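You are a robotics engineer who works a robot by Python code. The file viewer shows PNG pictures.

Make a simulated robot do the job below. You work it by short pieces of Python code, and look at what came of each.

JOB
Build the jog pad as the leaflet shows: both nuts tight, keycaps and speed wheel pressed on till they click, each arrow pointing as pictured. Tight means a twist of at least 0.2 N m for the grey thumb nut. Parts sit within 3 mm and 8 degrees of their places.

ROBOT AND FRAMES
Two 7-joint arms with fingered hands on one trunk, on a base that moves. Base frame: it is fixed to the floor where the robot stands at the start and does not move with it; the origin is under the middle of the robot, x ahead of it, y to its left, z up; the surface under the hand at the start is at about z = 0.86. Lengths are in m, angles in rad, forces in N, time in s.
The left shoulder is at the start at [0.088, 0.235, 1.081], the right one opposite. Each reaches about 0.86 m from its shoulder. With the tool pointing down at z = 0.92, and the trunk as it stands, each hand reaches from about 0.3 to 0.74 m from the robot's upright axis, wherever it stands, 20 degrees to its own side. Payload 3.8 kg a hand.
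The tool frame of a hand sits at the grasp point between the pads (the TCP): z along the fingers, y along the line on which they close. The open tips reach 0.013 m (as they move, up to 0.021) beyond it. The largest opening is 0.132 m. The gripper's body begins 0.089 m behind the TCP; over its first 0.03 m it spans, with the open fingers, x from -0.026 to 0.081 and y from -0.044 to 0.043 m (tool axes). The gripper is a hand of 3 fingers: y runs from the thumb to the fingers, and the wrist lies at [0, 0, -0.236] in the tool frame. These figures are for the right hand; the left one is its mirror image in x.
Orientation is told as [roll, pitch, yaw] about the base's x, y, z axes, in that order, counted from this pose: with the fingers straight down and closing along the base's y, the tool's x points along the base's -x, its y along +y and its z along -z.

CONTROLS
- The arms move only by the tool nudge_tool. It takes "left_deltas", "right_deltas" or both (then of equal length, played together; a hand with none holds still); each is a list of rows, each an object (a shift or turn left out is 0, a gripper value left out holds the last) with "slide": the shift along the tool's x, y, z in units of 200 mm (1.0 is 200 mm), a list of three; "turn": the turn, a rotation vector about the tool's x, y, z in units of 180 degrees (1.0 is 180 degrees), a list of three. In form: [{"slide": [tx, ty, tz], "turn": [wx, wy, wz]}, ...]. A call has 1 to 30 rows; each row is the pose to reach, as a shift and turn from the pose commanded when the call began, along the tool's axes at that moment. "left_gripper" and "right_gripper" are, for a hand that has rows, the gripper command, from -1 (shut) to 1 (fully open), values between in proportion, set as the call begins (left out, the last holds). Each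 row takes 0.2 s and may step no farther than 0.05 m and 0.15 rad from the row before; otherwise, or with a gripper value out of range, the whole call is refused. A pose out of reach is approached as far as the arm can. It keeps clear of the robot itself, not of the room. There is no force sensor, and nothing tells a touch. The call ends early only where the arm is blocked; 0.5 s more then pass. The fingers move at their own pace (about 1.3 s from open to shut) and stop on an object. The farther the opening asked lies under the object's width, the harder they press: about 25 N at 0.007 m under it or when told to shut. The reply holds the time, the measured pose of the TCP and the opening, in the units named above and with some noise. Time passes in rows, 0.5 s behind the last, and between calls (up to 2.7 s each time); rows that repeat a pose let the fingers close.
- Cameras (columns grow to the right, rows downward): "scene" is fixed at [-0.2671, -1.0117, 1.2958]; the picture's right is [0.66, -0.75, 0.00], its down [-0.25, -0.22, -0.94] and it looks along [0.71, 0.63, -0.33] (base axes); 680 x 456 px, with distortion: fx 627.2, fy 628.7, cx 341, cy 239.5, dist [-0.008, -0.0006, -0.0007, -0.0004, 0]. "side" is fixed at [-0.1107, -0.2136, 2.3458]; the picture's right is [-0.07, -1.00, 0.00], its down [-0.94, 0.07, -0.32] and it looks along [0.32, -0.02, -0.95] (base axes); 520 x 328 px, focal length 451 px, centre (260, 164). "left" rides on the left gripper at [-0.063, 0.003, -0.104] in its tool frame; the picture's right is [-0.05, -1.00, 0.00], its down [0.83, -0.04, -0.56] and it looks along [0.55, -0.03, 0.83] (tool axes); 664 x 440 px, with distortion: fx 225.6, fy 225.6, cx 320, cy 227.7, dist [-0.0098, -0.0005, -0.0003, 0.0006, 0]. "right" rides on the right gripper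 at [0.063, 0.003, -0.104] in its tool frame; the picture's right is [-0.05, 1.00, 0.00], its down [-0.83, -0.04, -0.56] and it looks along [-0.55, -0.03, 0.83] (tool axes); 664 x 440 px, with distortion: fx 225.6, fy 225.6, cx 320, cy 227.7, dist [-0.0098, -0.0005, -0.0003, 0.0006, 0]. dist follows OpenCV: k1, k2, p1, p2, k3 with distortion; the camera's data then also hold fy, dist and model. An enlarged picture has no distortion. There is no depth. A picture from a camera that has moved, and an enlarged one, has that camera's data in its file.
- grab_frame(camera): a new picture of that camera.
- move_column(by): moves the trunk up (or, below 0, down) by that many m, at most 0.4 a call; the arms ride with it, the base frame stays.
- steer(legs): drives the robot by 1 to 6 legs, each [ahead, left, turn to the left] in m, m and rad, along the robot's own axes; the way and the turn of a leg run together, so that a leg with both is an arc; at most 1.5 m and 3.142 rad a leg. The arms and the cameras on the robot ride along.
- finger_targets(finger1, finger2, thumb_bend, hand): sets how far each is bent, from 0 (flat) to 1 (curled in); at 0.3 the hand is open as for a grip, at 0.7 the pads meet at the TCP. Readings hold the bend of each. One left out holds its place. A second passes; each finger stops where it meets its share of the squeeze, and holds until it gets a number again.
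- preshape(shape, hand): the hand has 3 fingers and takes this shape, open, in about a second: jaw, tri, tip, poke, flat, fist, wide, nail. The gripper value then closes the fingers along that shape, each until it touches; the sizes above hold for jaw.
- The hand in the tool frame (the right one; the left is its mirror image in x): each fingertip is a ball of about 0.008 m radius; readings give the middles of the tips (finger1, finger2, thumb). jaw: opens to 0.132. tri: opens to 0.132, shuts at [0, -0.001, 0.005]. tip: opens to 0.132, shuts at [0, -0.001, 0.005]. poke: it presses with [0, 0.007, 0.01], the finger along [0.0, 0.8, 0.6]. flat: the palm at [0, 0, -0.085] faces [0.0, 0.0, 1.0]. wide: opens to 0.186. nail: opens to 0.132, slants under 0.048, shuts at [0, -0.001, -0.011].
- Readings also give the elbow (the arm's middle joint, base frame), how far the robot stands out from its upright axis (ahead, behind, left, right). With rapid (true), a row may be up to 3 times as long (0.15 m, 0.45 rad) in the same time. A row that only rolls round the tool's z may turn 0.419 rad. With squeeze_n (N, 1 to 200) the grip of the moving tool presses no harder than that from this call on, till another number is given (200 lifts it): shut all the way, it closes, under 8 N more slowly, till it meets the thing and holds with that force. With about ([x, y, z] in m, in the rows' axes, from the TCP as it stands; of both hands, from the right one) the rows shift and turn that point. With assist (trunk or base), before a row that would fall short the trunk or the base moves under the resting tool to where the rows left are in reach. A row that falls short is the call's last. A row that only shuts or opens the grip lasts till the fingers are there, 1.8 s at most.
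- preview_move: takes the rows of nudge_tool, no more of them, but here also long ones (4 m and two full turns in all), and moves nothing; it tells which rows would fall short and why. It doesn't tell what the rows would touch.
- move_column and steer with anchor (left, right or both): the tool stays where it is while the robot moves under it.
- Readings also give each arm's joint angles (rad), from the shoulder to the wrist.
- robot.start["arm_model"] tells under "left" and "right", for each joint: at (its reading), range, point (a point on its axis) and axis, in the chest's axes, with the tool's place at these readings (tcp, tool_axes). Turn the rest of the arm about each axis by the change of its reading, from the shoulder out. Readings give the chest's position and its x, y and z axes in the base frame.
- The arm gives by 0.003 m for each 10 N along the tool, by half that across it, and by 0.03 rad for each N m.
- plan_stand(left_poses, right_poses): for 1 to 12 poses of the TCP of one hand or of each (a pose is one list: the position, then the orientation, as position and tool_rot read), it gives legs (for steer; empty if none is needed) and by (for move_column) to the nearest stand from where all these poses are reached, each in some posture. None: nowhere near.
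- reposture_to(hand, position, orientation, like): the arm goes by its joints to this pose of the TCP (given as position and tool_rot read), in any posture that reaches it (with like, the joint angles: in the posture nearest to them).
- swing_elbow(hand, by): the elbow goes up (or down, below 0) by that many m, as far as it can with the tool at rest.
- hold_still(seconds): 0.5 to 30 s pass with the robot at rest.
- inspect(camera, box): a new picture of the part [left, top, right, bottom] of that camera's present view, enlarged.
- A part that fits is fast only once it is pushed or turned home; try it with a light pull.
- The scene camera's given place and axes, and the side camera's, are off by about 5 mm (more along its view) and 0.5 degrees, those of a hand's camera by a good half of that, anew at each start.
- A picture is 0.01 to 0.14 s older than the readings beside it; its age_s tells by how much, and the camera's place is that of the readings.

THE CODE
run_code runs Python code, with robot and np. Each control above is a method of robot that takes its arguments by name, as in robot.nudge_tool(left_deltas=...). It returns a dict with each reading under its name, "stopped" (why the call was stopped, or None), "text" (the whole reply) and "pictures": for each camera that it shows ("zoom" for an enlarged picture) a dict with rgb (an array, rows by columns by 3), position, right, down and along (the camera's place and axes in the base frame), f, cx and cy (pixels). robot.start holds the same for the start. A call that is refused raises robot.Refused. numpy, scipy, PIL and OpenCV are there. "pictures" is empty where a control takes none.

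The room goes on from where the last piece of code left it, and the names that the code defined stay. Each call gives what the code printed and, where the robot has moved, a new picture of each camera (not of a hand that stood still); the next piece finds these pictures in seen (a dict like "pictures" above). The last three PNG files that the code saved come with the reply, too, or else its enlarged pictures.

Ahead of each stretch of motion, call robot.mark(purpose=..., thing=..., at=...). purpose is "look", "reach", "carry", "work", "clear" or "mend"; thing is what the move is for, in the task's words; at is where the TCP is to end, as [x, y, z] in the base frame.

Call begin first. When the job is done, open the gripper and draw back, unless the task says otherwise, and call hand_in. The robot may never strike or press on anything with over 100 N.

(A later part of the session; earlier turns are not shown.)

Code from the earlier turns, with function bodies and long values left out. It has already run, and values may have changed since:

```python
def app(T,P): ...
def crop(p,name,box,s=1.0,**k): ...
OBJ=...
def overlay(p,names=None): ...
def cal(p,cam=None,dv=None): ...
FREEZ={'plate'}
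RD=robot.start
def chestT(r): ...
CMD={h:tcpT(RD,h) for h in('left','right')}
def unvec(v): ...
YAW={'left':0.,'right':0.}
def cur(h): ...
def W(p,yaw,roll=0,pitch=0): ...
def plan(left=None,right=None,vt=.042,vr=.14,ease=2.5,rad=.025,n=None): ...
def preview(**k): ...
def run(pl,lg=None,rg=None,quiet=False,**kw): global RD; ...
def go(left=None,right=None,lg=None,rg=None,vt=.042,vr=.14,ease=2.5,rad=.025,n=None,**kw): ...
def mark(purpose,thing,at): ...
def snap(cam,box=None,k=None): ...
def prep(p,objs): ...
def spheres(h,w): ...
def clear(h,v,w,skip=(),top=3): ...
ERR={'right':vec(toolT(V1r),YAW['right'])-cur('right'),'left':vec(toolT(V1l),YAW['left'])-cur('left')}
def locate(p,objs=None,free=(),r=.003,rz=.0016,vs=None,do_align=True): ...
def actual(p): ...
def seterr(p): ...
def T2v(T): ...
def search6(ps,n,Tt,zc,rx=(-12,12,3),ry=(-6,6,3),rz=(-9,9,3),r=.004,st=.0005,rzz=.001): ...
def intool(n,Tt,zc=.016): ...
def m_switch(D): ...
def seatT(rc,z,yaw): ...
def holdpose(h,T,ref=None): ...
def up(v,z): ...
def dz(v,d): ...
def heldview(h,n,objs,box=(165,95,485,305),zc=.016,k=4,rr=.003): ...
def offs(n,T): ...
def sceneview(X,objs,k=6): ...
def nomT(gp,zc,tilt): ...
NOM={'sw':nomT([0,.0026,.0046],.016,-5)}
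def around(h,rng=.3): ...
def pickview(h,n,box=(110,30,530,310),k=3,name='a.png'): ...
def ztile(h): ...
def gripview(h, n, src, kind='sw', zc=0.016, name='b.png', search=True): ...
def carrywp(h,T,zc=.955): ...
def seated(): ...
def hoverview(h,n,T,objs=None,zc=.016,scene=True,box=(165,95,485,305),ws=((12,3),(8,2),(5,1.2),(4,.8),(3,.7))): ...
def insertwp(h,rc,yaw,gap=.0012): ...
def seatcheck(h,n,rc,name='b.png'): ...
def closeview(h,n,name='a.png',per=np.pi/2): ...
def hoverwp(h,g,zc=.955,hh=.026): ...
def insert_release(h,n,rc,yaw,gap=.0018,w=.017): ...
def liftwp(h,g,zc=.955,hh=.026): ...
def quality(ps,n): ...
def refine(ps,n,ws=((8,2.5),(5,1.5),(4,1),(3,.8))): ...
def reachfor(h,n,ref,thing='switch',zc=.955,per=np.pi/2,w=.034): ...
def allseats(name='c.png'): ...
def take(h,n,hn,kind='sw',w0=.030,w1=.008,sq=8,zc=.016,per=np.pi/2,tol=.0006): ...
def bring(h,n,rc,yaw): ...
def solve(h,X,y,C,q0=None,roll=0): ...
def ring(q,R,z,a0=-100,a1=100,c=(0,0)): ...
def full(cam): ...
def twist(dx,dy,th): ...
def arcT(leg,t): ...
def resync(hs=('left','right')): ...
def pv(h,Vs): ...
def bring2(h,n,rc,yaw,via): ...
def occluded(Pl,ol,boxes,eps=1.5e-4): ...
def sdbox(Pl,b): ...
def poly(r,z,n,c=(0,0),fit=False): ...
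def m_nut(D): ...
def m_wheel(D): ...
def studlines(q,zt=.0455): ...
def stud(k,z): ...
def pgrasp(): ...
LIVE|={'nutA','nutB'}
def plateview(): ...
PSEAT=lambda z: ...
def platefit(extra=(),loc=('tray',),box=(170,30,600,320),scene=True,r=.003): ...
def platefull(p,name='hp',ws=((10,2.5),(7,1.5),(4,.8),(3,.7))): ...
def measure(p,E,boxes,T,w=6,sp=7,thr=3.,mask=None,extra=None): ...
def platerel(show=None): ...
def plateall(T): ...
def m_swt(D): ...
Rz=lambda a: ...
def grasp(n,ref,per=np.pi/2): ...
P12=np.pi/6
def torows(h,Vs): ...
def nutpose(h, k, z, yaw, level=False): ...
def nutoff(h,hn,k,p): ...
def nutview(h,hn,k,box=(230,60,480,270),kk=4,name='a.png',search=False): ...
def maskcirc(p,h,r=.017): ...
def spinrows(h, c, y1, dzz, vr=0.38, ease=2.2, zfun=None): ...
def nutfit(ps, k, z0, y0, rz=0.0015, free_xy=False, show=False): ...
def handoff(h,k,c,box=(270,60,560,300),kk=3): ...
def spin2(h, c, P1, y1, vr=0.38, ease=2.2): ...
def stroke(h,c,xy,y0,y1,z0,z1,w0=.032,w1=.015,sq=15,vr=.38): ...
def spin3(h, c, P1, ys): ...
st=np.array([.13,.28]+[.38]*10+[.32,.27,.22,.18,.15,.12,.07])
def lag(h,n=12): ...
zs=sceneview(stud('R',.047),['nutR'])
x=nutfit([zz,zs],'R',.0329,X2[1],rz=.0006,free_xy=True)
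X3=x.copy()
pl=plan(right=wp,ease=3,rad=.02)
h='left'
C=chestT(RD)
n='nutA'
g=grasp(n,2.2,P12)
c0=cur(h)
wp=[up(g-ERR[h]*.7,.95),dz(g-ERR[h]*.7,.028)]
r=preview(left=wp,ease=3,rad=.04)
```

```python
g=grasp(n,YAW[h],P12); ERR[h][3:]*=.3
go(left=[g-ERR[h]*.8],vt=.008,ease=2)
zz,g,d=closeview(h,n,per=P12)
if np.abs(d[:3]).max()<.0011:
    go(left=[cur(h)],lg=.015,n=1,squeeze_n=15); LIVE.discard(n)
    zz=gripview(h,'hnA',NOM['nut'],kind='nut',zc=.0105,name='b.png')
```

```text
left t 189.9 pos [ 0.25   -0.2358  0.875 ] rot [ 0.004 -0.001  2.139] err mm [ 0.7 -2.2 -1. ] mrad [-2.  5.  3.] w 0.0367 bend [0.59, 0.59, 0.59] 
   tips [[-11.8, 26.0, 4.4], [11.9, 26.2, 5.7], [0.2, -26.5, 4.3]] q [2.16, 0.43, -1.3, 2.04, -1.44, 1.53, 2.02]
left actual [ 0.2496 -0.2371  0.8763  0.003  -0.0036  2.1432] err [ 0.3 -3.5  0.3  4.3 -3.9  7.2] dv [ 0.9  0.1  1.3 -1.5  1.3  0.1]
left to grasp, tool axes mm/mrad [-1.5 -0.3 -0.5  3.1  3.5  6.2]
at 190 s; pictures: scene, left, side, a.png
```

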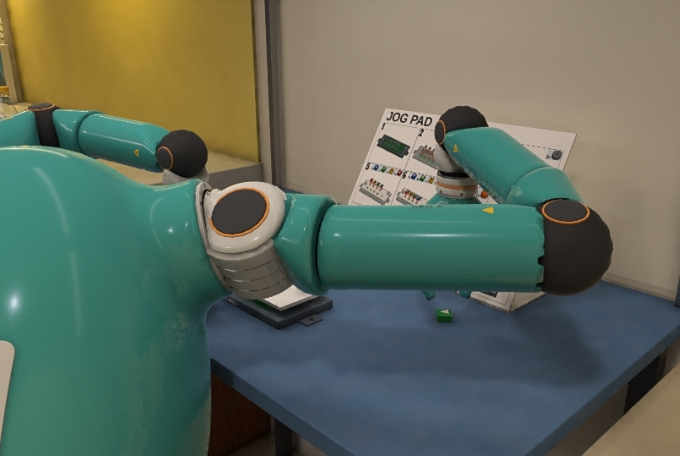

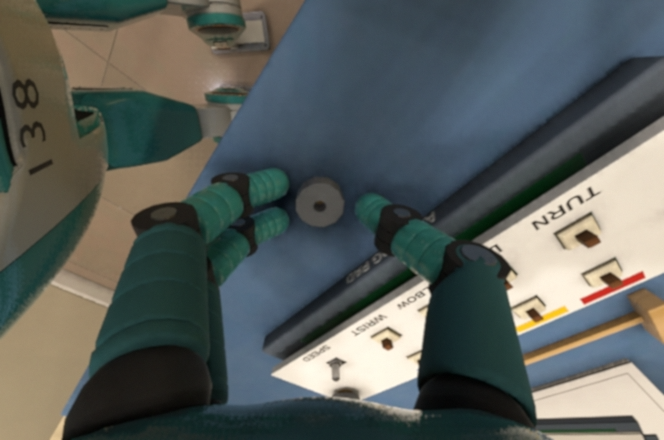

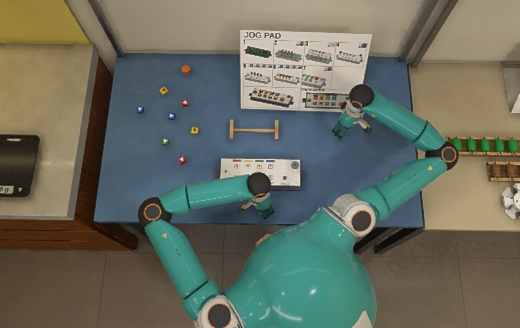

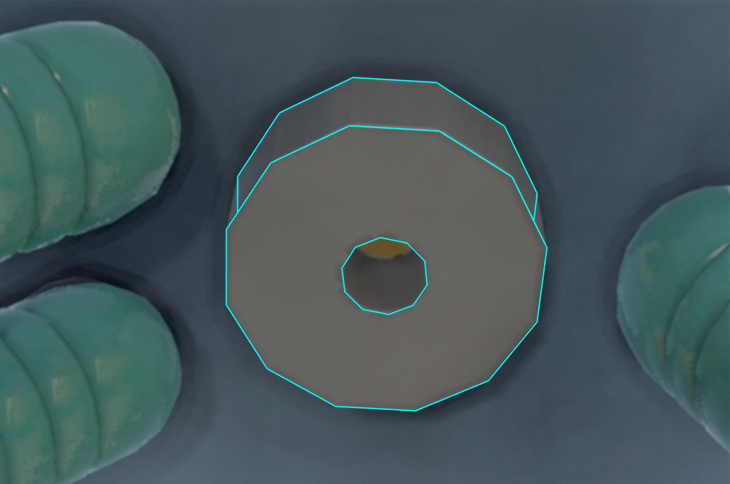

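```python
a=cur(h)+np.r_[CMD[h][:3,:3]@(d[:3]*[.7,.7,.7]),0,0,0]
go(left=[a],n=1,quiet=True)
go(left=[a],lg=.015,n=1,squeeze_n=15); LIVE.discard(n)
zz=gripview(h,'hnA',NOM['nut'],kind='nut',zc=.0105,name='b.png')
```

```text
left t 191.9 pos [ 0.2489 -0.236   0.8768] rot [ 0.002 -0.001  2.139] err mm [-0.1 -3.3  0.4] mrad [-1.  3.  3.] w 0.0208 bend [0.65, 0.65, 0.64] 
   tips [[-11.5, 17.7, 4.8], [12.4, 16.7, 4.4], [0.9, -17.1, 2.7]] q [2.17, 0.43, -1.3, 2.04, -1.44, 1.53, 2.02]
left hnA [np.float64(0.13)] grip point mm [-0.85  2.16  5.1 ], yaw/tilt-y/tilt-x deg [16.6  0.7 -1.8]
at 192 s; pictures: scene, left, side, b.png
```

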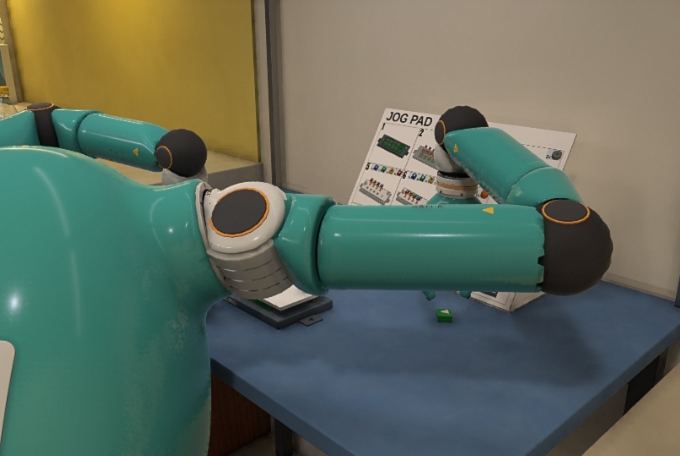

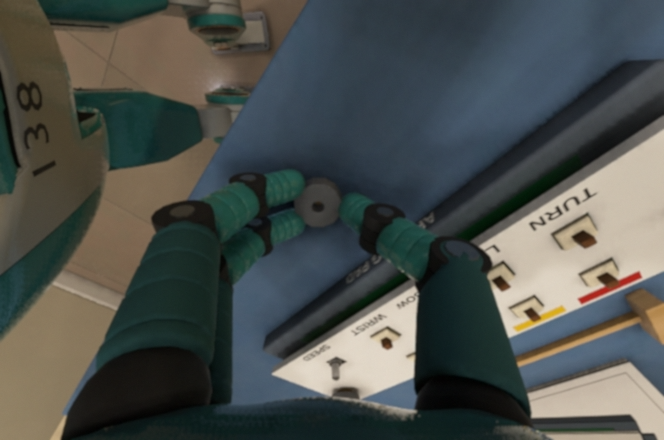

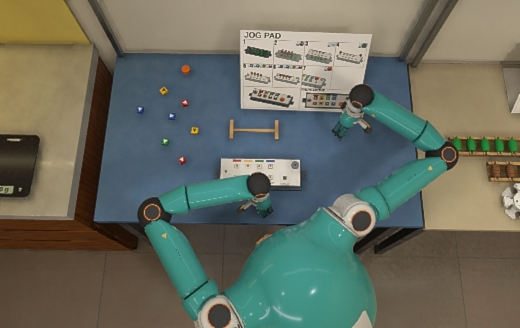

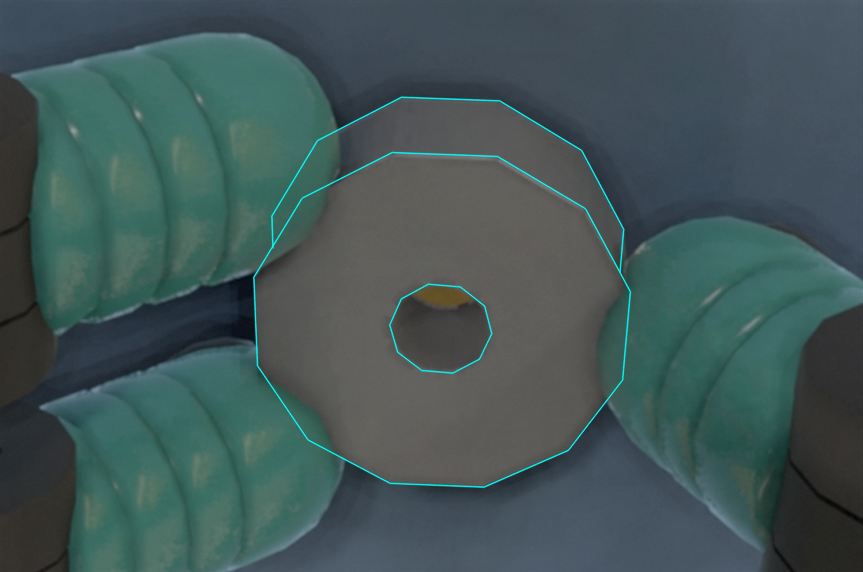

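```python
E0=np.array([0,-.0033,.0007])
tg=nutpose(h,'L',.052,3.38); tg[:3]-=E0; c0=cur(h)
wp=[np.r_[c0[:2],.942,0,0,c0[5]+.35],np.r_[tg[:2],.942,0,0,3.3],tg]
pl=plan(left=wp,ease=3,rad=.025); print(np.round(pl['left'],3)); print([clear(h,v,.02,top=1) for v in pl['left']])
r=preview(left=wp,ease=3,rad=.025)
if 'every row' in r['text']:
    mark('carry','grey thumb nut',nutpose(h,'L',.037,3.38))
    go(left=wp,ease=3,rad=.025)
    p,d=nutview(h,'hnA','L',box=(150,40,480,300),kk=3)
```

```text
[[ 0.249 -0.233  0.883 -0.001  0.     2.171]
 [ 0.249 -0.233  0.898 -0.001  0.     2.249]
 [ 0.249 -0.233  0.92  -0.     0.     2.372]
 [ 0.255 -0.227  0.937 -0.     0.     2.503]
 [ 0.271 -0.214  0.942  0.     0.     2.634]
 [ 0.29  -0.197  0.942  0.     0.     2.765]
 [ 0.31  -0.18   0.942  0.     0.     2.895]
 [ 0.329 -0.164  0.942  0.     0.     3.026]
 [ 0.348 -0.147  0.942  0.     0.     3.157]
 [ 0.364 -0.133  0.94   0.     0.     3.275]
 [ 0.37  -0.129  0.934  0.     0.     3.349]
 [ 0.37  -0.129  0.928  0.     0.     3.38 ]]
[[(6.9, 'table')], [(21.6, 'table')], [(44.4, 'table')], [(54.2, 'plate/T')], [(48.6, 'plate/T')], [(39.3, 'plate/F')], [(33.4, 'plate/F')], [(28.0, 's10/F')], [(25.7, 's10/F')], [(27.2, 's10/F')], [(24.6, 'plate/F')], [(19.4, 'plate/F')]]
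{'left': 12} every row is in reach
left fingertips at the last pose, as now bent (base frame): [[0.362, -0.15, 0.924], [0.386, -0.144, 0.924], [0.366, -0.114, 0.926]]
left t 194.7 pos [ 0.3706 -0.1275  0.93  ] rot [-0.008  0.004 -2.902] err mm [1.  1.2 1.7] mrad [ 9. -2.  1.] w 0.0189 bend [0.65, 0.66, 0.64] 
   tips [[-11.5, 17.7, 4.8], [11.5, 15.6, 4.7], [-0.1, -16.6, 4.1]] q [2.24, 0.56, -1.34, 1.6, -1.35, 1.59, 2.71]
left actual [ 0.3698 -0.1297  0.9301 -0.0086  0.0018  3.3832] err [ 0.2 -1.   1.8 -8.6  1.8  3.2] dv [ 0.5  0.4  0.4  0.   1.9 -0.5]
left hnA [np.float64(0.21)] grip point mm [-0.98  2.08  5.72], yaw/tilt-y/tilt-x deg [18.8  1.5 -1. ]
nut bottom off axis mm [0.22 2.36] height 52.5 axis tilt mrad [-20. -32.] yaw deg -147.4
at 195 s; pictures: scene, left, side, b.png, a.png
```

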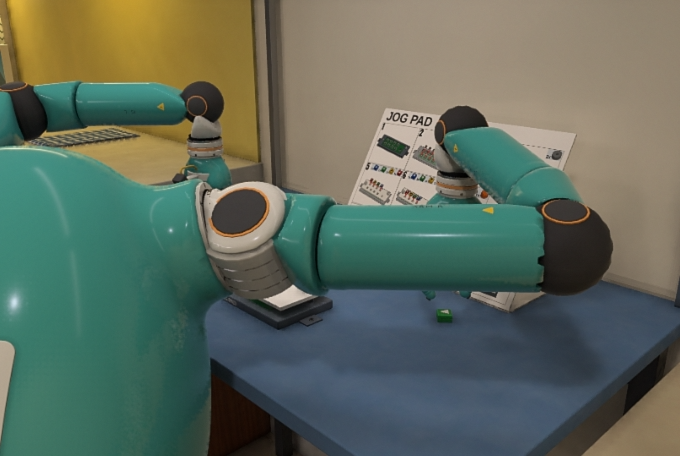

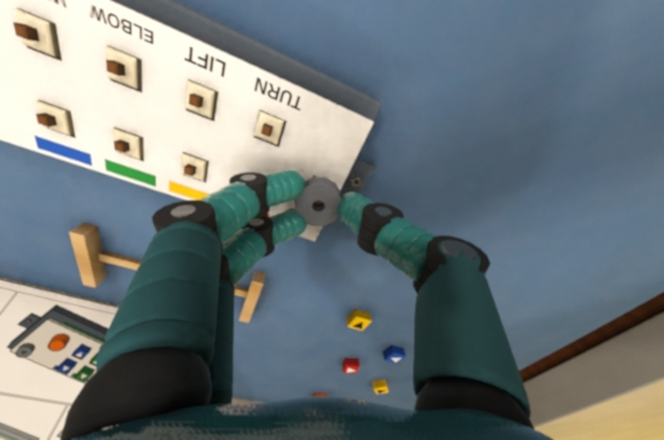

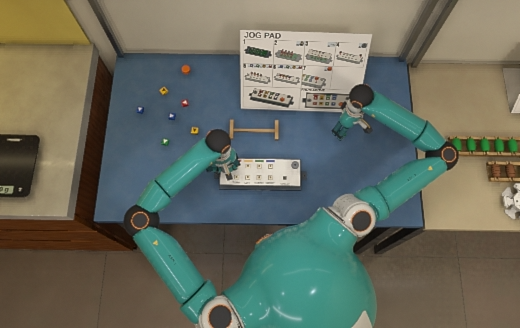

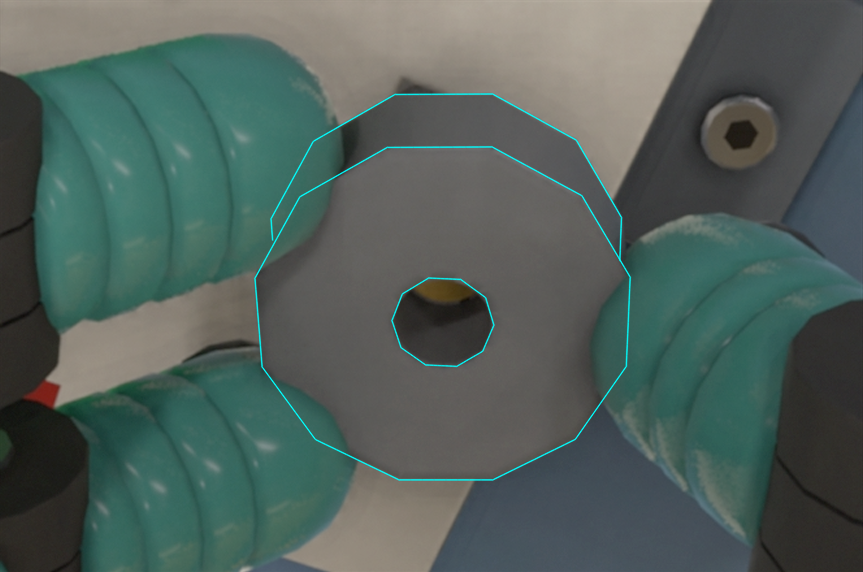

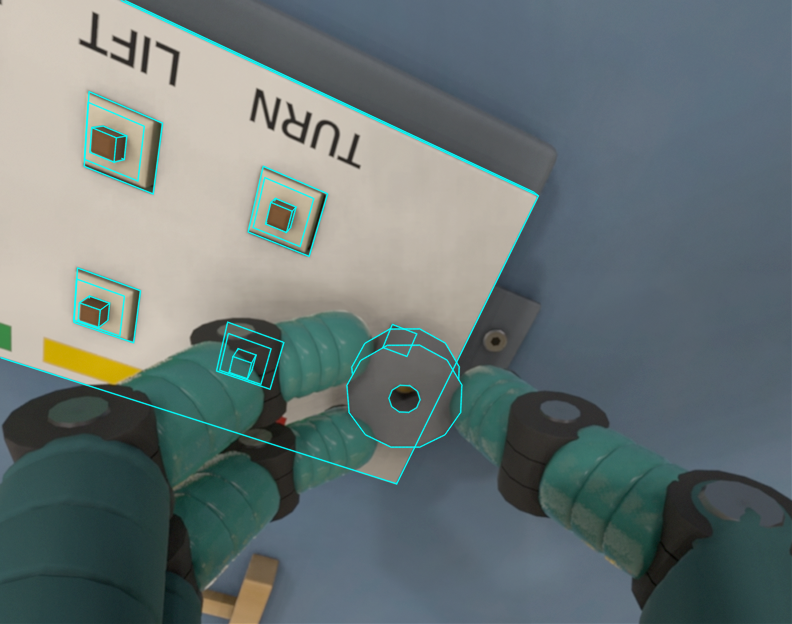

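```python
a=cur(h); a[:2]-=d[:2]*.5; a[2]-=.0042
go(left=[a],vt=.003,ease=1.5)
p,d=nutview(h,'hnA','L',box=(150,40,480,300),kk=3)
```

```text
left t 195.5 pos [ 0.3707 -0.131   0.924 ] rot [-0.002 -0.003 -2.904] err mm [ 1.2 -1.1 -0.1] mrad [ 1.  3. -1.] w 0.0189 bend [0.65, 0.66, 0.64] 
   tips [[-11.5, 17.7, 4.8], [11.5, 15.6, 4.7], [-0.1, -16.6, 4.1]] q [2.23, 0.56, -1.34, 1.6, -1.34, 1.58, 2.71]
left actual [ 0.3689 -0.1322  0.9262 -0.0021 -0.0067  3.3815] err [-0.5 -2.3  2.1 -2.1 -6.7  1.5] dv [-0.4 -0.8 -0.6  1.7  0.8 -1.9]
left hnA [np.float64(0.21)] grip point mm [-0.97  2.07  5.72], yaw/tilt-y/tilt-x deg [18.9  1.5 -1.1]
nut bottom off axis mm [-0.72 -0.24] height 48.6 axis tilt mrad [-14. -25.] yaw deg -147.4
at 196 s; pictures: scene, left, side, b.png, a.png
```

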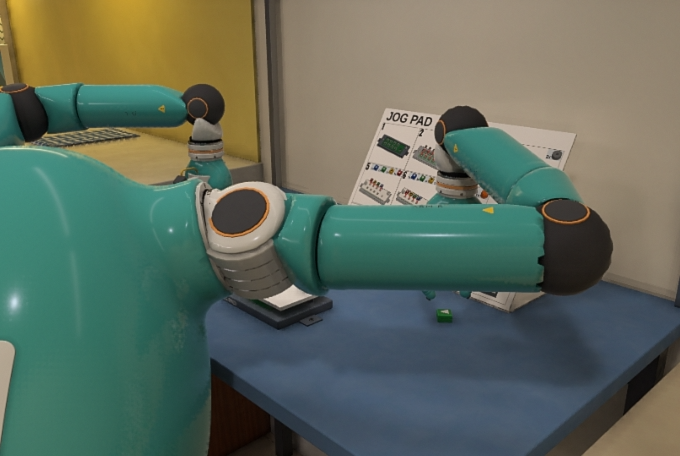

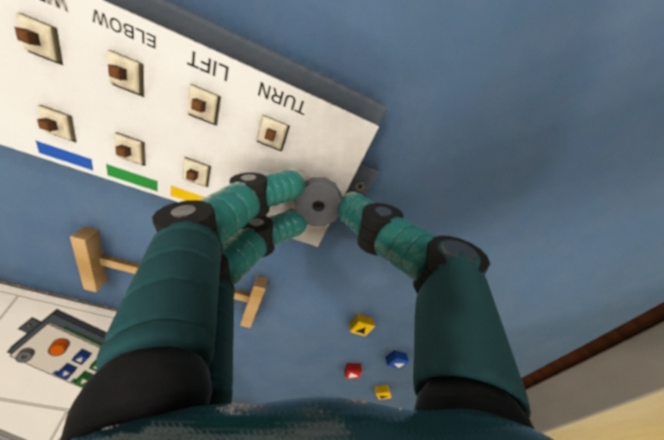

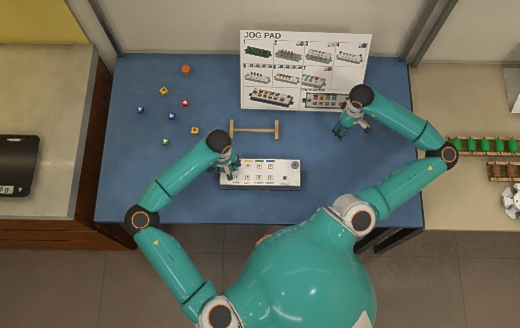

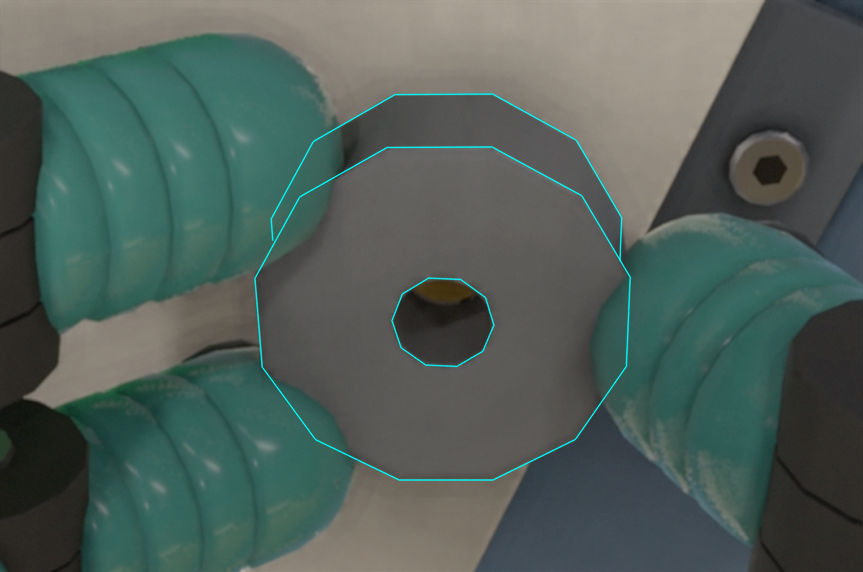

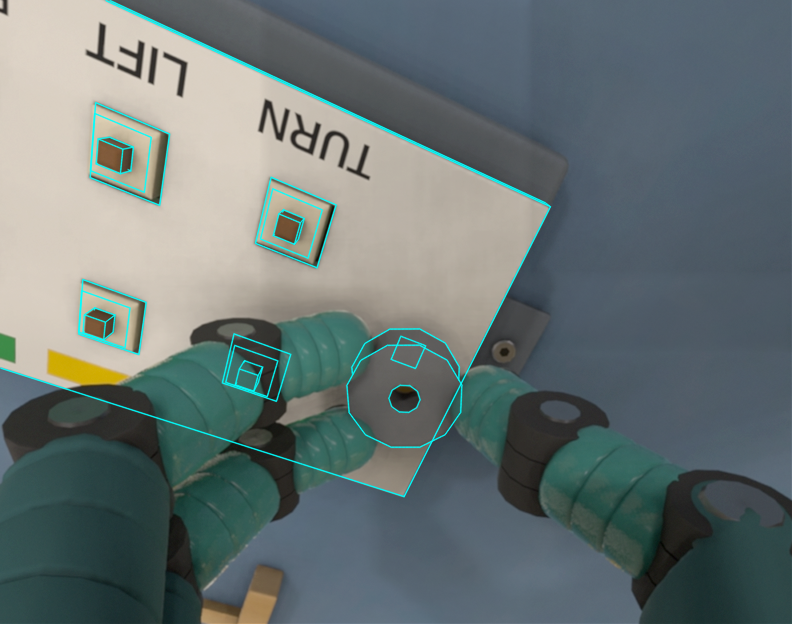

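```python
a=cur(h); a[:2]-=d[:2]*.6; a[2]-=.0128
go(left=[a],vt=.003,ease=1.5)
p,d=nutview(h,'hnA','L',box=(150,40,480,300),kk=3)
```

```text
left t 197.2 pos [ 0.3712 -0.1306  0.9135] rot [-0.002 -0.001 -2.904] err mm [ 1.3 -0.9  2.2] mrad [ 2.  1. -1.] w 0.019 bend [0.65, 0.66, 0.64] 
   tips [[-11.5, 17.7, 4.8], [12.2, 15.4, 4.1], [-0.1, -16.6, 4.1]] q [2.22, 0.56, -1.35, 1.61, -1.36, 1.56, 2.71]
left actual [ 0.3694 -0.1319  0.9144 -0.0019 -0.0037  3.3821] err [-0.5 -2.1  3.1 -1.9 -3.7  2.1] dv [-0.5 -0.1  0.5 -0.5  1.5 -2.1]
left hnA [np.float64(0.43)] grip point mm [-0.6   1.81  5.53], yaw/tilt-y/tilt-x deg [19.7  2.  -0.1]
nut bottom off axis mm [0.2  0.32] height 36.97 axis tilt mrad [-29. -11.] yaw deg -146.5
at 197 s; pictures: scene, left, side, b.png, a.png
```

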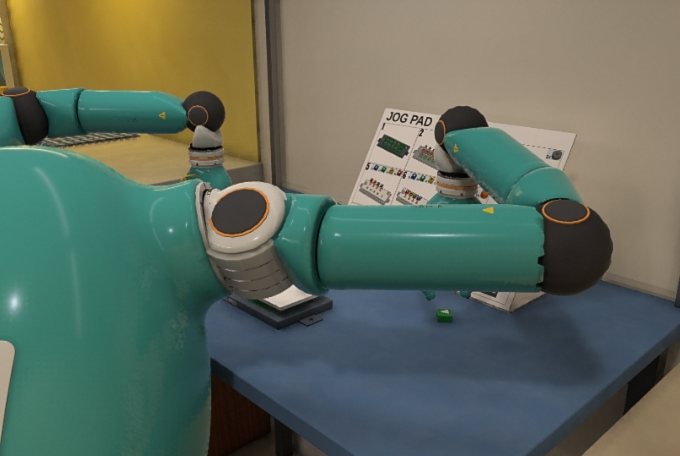

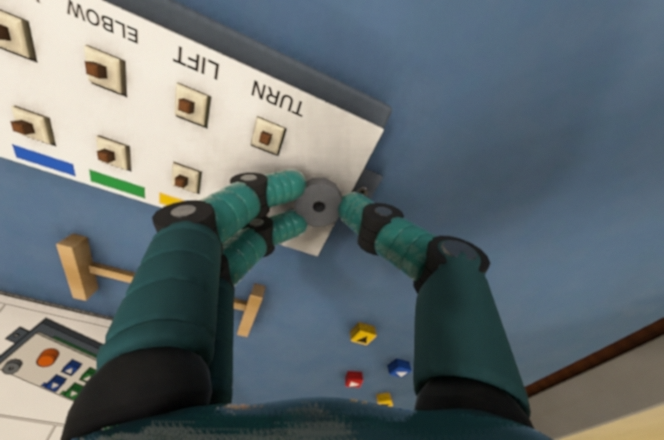

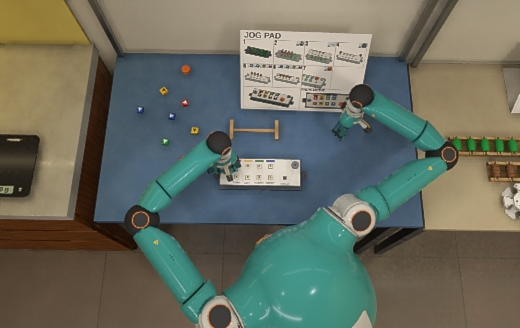

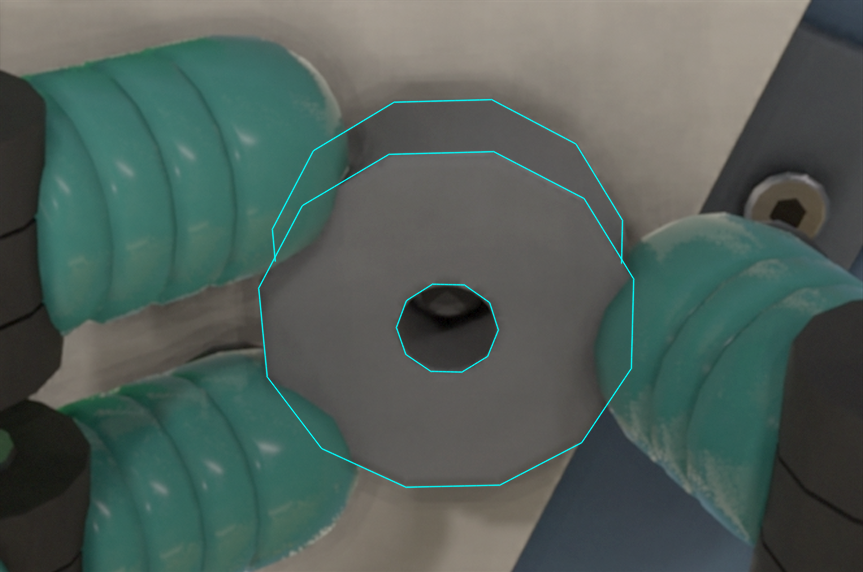

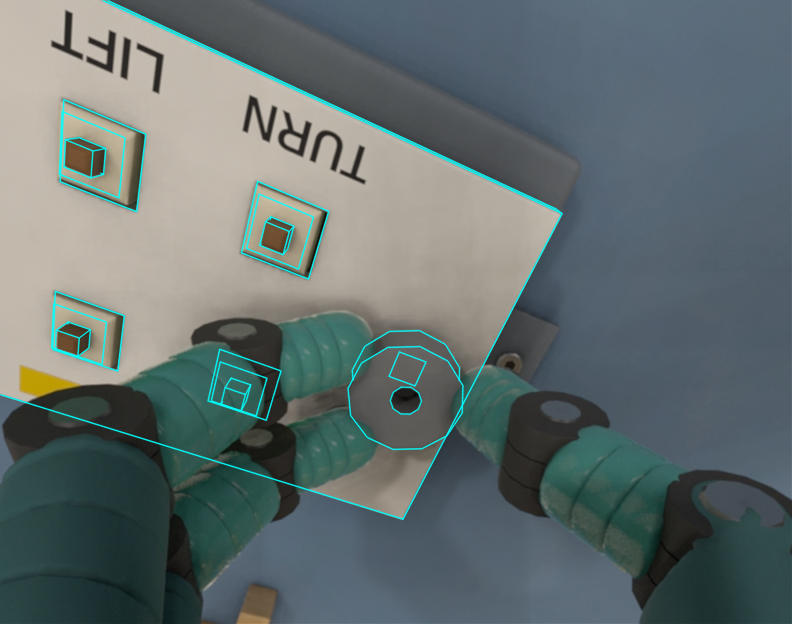

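```python
CL=(-.0003,.0019)
for z in (.9144,.912,.9104):
    for w in (.0214,.028,.030,.033):
        out=[]
        for y in np.arange(0,6.28,.1):
            v=W([0,0,z],y); v[:2]=stud('L',0)[:2]-app(unvec(v),[*CL,0])[:2]; out.append(clear(h,v,w,skip=('plate',),top=1)[0])
        print(z,w,min(out),clear(h,v,w,top=1))
XYL=app(CMD[h],[*CL,0])[:2]; print(XYL-stud('L',0)[:2],cur(h))
```

```text
0.9144 0.0214 (7.3, 's10/T') [(5.5, 'plate/F')]
0.9144 0.028 (5.3, 's10/T') [(6.3, 'plate/F')]
0.9144 0.03 (4.6, 's10/T') [(6.6, 'plate/T')]
0.9144 0.033 (3.9, 's10/T') [(6.6, 'plate/T')]
0.912 0.0214 (5.9, 's10/T') [(3.1, 'plate/F')]
0.912 0.028 (3.3, 's00/T') [(4.1, 'plate/T')]
0.912 0.03 (2.7, 's10/T') [(4.2, 'plate/T')]
0.912 0.033 (1.8, 's10/T') [(4.2, 'plate/T')]
0.9104 0.0214 (5.3, 's00/T') [(1.5, 'plate/F')]
0.9104 0.028 (2.1, 's10/T') [(2.5, 'plate/T')]
0.9104 0.03 (1.4, 's10/T') [(2.6, 'plate/T')]
0.9104 0.033 (0.8, 's10/T') [(2.6, 'plate/T')]
[0.0007 0.0023] [ 0.3699 -0.1297  0.9113  0.      0.      3.38  ]
at 197 s; pictures: none, as the robot has not moved
```

```python
def nutcheck(h,k,c,z0,box=(150,40,480,300)):
    p,d=handoff(h,k,c,box=box)
    zz=snap(h,ztile(h)); prep(zz,[]); zz['dv']=p['dv'].copy()
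    x=nutfit([zz],k,z0,0,rz=.001); print('nut z',round(x[0]*1e3,2),'yaw',round(np.degrees(x[1])%30,1))
    crop(cal(zz),'b.png',[0,0,664,440],s=1.1,step=0,lines=overlay(cal(zz),['nut'+k]))
    crop(cal(p),'a.png',[0,0,p['rgb'].shape[1],p['rgb'].shape[0]],lines=overlay(cal(p),['plate']+seated()),step=0,s=.7); return p,d,x
V=spin2(h,CL,[*XYL,.9102],-2.12); pv(h,V)
mark('work','grey thumb nut',V[-1]); r=run({h:V})
p,d,x=nutcheck(h,'L',CL,.036)
```

```text
every row is in reach
left t 201.0 pos [ 0.3692 -0.1316  0.9111] rot [ 0.003  0.001 -2.123] err mm [ 0.6 -1.2  0.9] mrad [-1. -3. -3.] w 0.0199 bend [0.65, 0.66, 0.64] 
   tips [[-11.3, 16.9, 2.9], [12.2, 15.4, 4.1], [0.7, -17.2, 3.0]] q [2.06, 0.51, -1.14, 1.62, -1.52, 1.74, -2.76]
left actual [ 0.3678 -0.1321  0.9127  0.0018  0.0002 -2.1192] err [-0.8 -1.7  2.5  1.8  0.2  0.8] dv [-0.1 -0.5  0.4 -0.3  1.1 -1. ]
grip centre off axis mm [-0.06  0.65] ball height 46.32
nut z 36.2 yaw 21.6
at 201 s; pictures: scene, left, side, b.png, a.png
```

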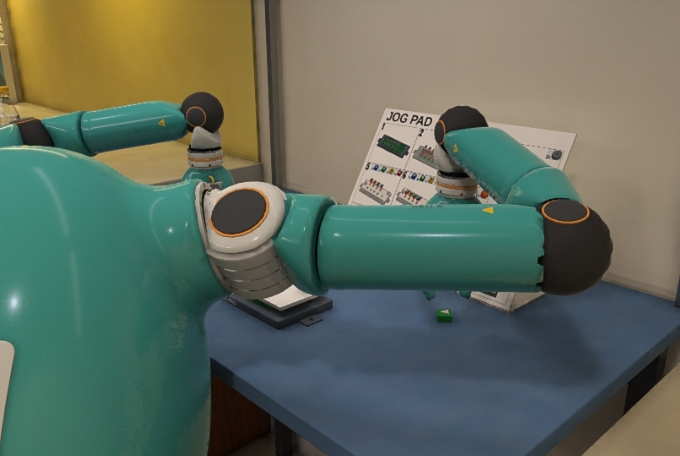

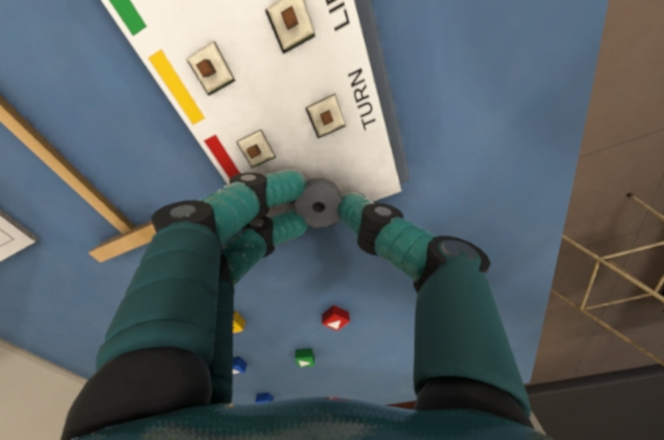

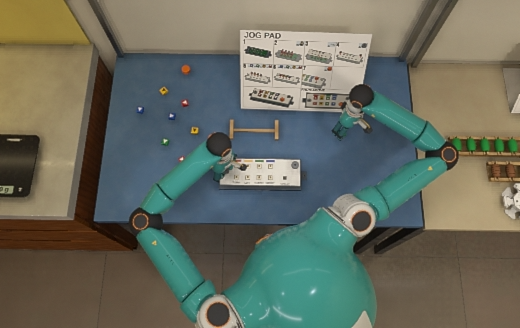

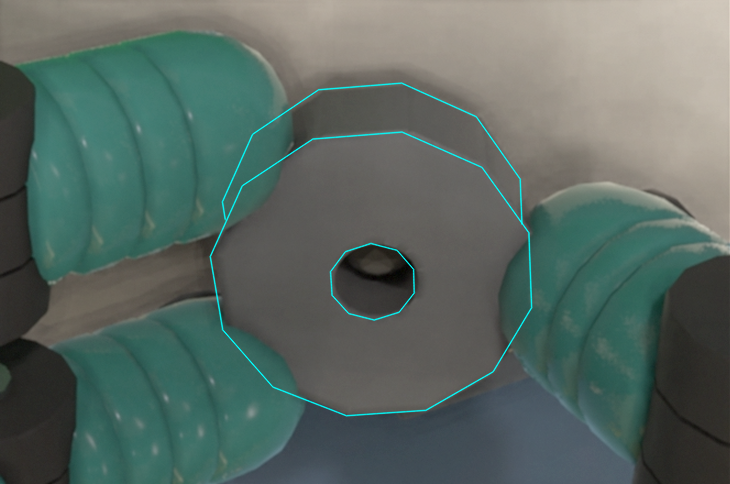

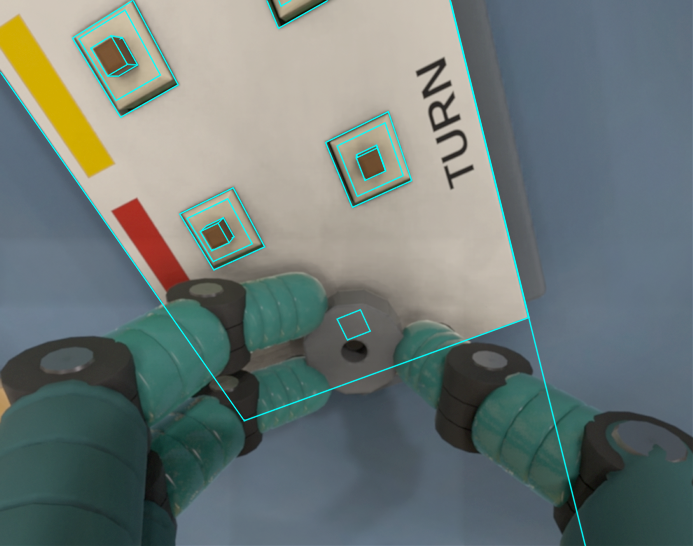

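```python
def back(h,c,xy,y0,z0,w0=.030,bump=.0025):
    k=dict(left='lg',right='rg')[h]; V=spin2(h,c,[*xy,z0],y0,vr=.40); t=(V[:,5]-cur(h)[5])/(V[-1,5]-cur(h)[5]); V[:,2]+=bump*np.sin(np.pi*t)
    return run({h:np.r_[[cur(h)],V]},**{k:w0},quiet=True)
XYL=stud('L',0)[:2]+[.0007,.0019]
for z0,z1 in((.9102,.9093),(.9096,.9087),(.9092,.9083)):
    r=back(h,CL,XYL,3.42,z0)
    if r['stopped']: break
    r=run({h:np.r_[[cur(h)],spin2(h,CL,[*XYL,z1],-2.13)]},lg=.015,squeeze_n=15)
    zp=x[0]; p,d,x=nutcheck(h,'L',CL,x[0]-.0008)
    if r['stopped'] or zp-x[0]<.0004 or np.abs(d[:2]).max()>.002: break
```

```text
left t 209.8 pos [ 0.3689 -0.1316  0.9092] rot [ 0.006  0.003 -2.128] err mm [ 0.4 -0.8 -0.1] mrad [-1. -7.  2.] w 0.0173 bend [0.65, 0.66, 0.65] 
   tips [[-12.7, 17.1, 6.1], [12.0, 14.6, 5.1], [0.3, -16.8, 3.3]] q [2.07, 0.51, -1.15, 1.62, -1.51, 1.72, -2.76]
left actual [ 0.3678 -0.1326  0.9102  0.0054  0.0012 -2.1277] err [-0.8 -1.8  0.9  5.4  1.2  2.3] dv [ 1.  -0.5  0.7 -0.6  2.4  0.9]
grip centre off axis mm [-0.03  0.13] ball height 43.83
nut z 35.11 yaw 4.9
left t 219.1 pos [ 0.3697 -0.1317  0.9082] rot [ 0.     0.001 -2.131] err mm [ 1.2 -0.9 -0.5] mrad [ 1. -1. -1.] w 0.0192 bend [0.65, 0.67, 0.64] 
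   tips [[-11.9, 15.3, 4.2], [12.1, 15.3, 5.0], [0.1, -16.7, 3.5]] q [2.05, 0.5, -1.15, 1.61, -1.52, 1.73, -2.77]
left actual [ 0.3681 -0.1328  0.9102 -0.0006 -0.0019 -2.1284] err [-0.4 -2.   1.5 -0.6 -1.9  1.6] dv [ 0.7 -0.4  0.6  0.2  1.6 -0.6]
grip centre off axis mm [ 0.26 -0.12] ball height 43.8
nut z 34.45 yaw 28.9
left t 228.3 pos [ 0.3694 -0.1321  0.9085] rot [ 0.001  0.003 -2.132] err mm [ 0.9 -1.3  0.2] mrad [ 2. -2. -2.] w 0.0181 bend [0.65, 0.66, 0.64] 
   tips [[-12.2, 16.3, 4.4], [12.2, 15.5, 4.3], [-0.8, -17.0, 4.7]] q [2.06, 0.51, -1.15, 1.62, -1.52, 1.73, -2.76]
left actual [ 0.3681 -0.1329  0.9093  0.0016  0.0016 -2.1274] err [-0.5 -2.1  1.   1.6  1.6  2.6] dv [ 0.3  0.3 -0.1  0.1  0.3  0.5]
grip centre off axis mm [ 0.24 -0.19] ball height 42.97
nut z 33.68 yaw 14.5
at 228 s; pictures: scene, left, side, b.png, a.png
```

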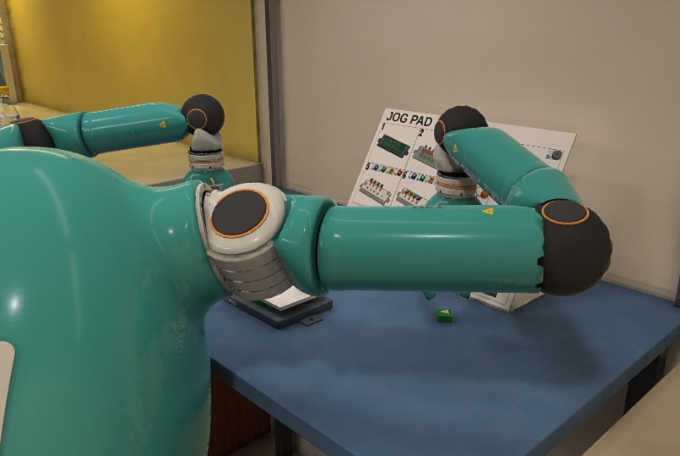

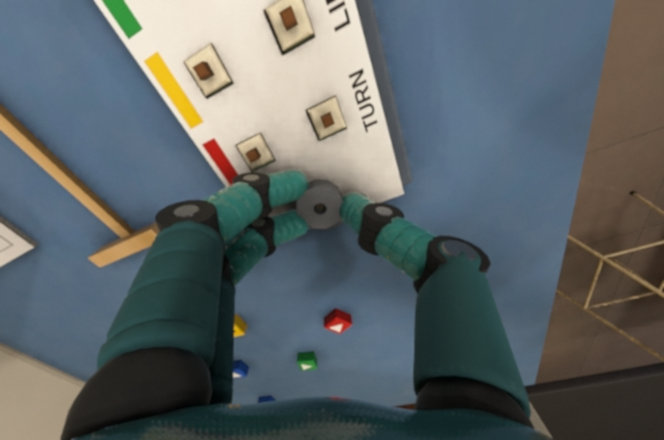

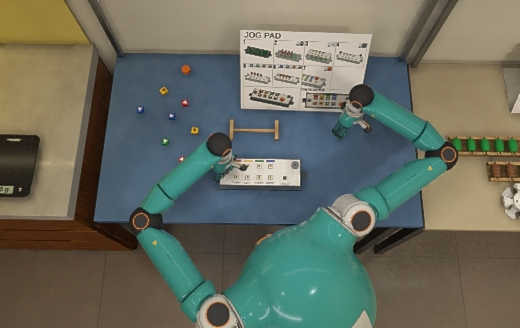

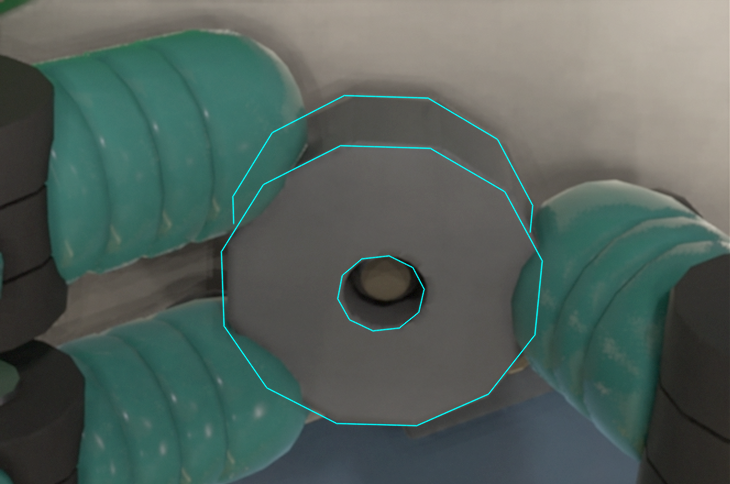

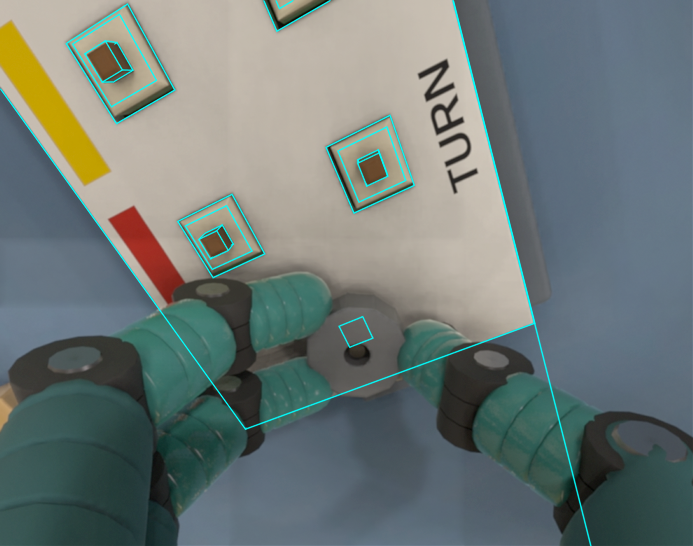

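```python
r=back(h,CL,XYL,3.43,.9096)
ys=3.43-np.cumsum(st); print(ys[-1])
r=run({h:np.r_[[cur(h)],spin3(h,CL,[*XYL,.9089],ys)]},lg=.012,squeeze_n=30)
p,d,x=nutcheck(h,'L',CL,x[0]-.0007); A1=actual(p); X1=x.copy()
```

```text
-2.109999999999999
left t 238.0 pos [ 0.3697 -0.1278  0.9088] rot [-0.005  0.008 -2.104] err mm [ 1.2  3.  -0.1] mrad [9. 0. 6.] w 0.017 bend [0.64, 0.7, 0.65] 
   tips [[-11.2, 18.3, 5.1], [12.0, 8.5, 2.4], [0.5, -15.7, 3.7]] q [2.07, 0.51, -1.15, 1.61, -1.51, 1.74, -2.74]
left actual [ 0.3698 -0.1288  0.9094 -0.0052  0.0061 -2.0997] err [ 1.3  2.   0.5 -5.2  6.1 10.3] dv [-0.8  0.8 -1.   0.4  0.6 -1.9]
grip centre off axis mm [1.97 3.95] ball height 43.02
nut z 32.32 yaw 1.8
at 238 s; pictures: scene, left, side, b.png, a.png
```

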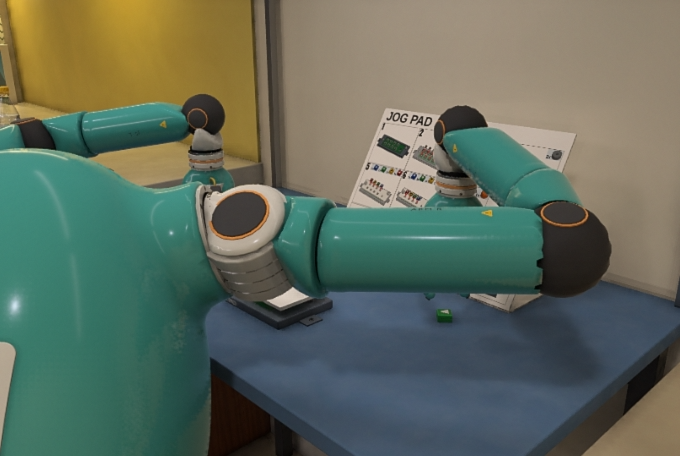

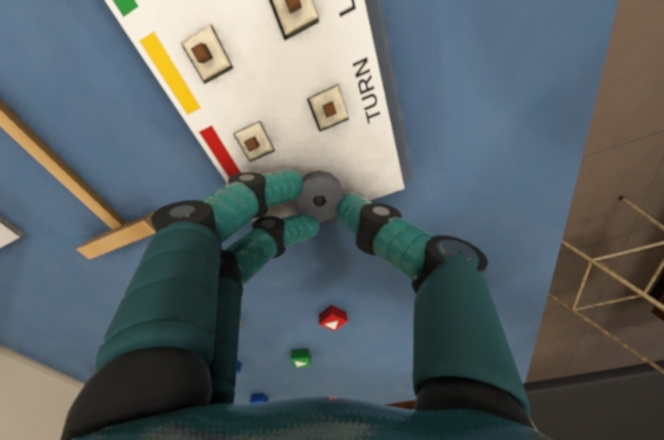

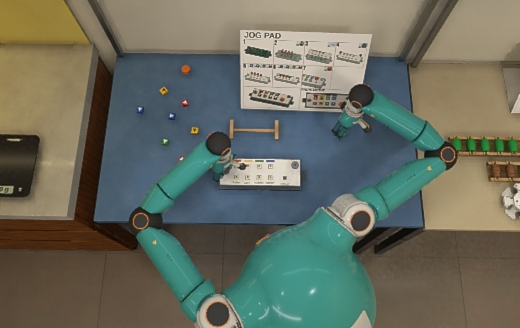

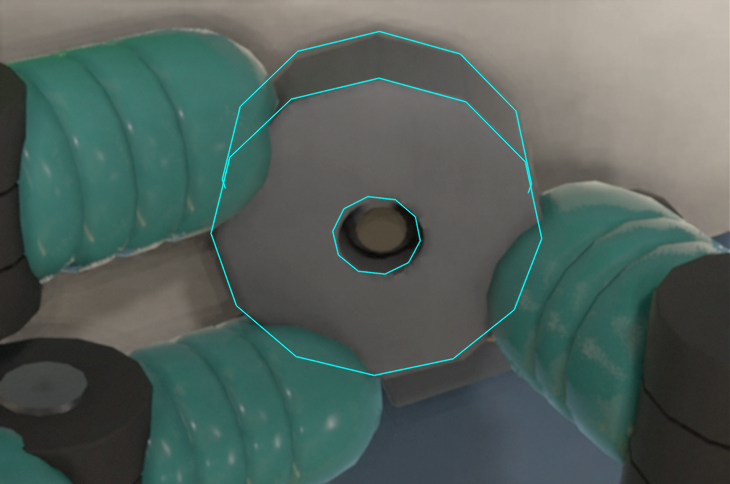

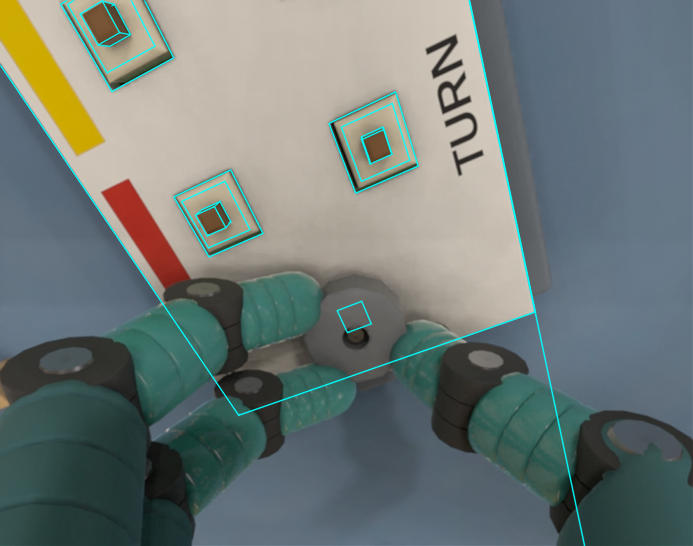

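```python
run({h:np.r_[[cur(h)],spin2(h,CL,[*XYL,.9091],-1.66,vr=.25,ease=1.5)]},lg=.031,quiet=True)
p,d,x=nutcheck(h,'L',CL,.0327); X2=x.copy()
ys=-1.66-np.cumsum([0,0,.07,.11,.11,.09,.07])
r=run({h:spin3(h,CL,[*XYL,.9091],ys)},lg=.012,squeeze_n=30)
p,d,x=nutcheck(h,'L',CL,.0327); X3=x.copy()
```

```text
left actual [ 0.368  -0.1346  0.9098 -0.0021  0.0048 -1.6539] err [-0.1 -3.   0.7 -2.1  4.8  6.1] dv [-0.5  0.5 -0.1 -0.5  0.5 -1.5]
grip centre off axis mm [ 0.56 -1.11] ball height 43.41
nut z 33.41 yaw 2.9
left t 242.6 pos [ 0.3673 -0.1365  0.9089] rot [-0.003 -0.006 -2.101] err mm [-1.2 -5.7 -0.2] mrad [-4.  6.  9.] w 0.0172 bend [0.69, 0.65, 0.64] 
   tips [[-12.0, 11.2, 3.6], [12.4, 16.1, 4.6], [-0.7, -17.1, 3.9]] q [2.08, 0.51, -1.16, 1.61, -1.49, 1.72, -2.73]
left actual [ 0.3665 -0.1359  0.9098 -0.0034 -0.0059 -2.0996] err [-2.  -5.1  0.7 -3.4 -5.9 10.4] dv [ 0.9  0.1  0.2 -0.7  1.7  0.3]
grip centre off axis mm [-1.34 -3.17] ball height 43.43
nut z 32.97 yaw 3.3
at 243 s; pictures: scene, left, side, b.png, a.png
```

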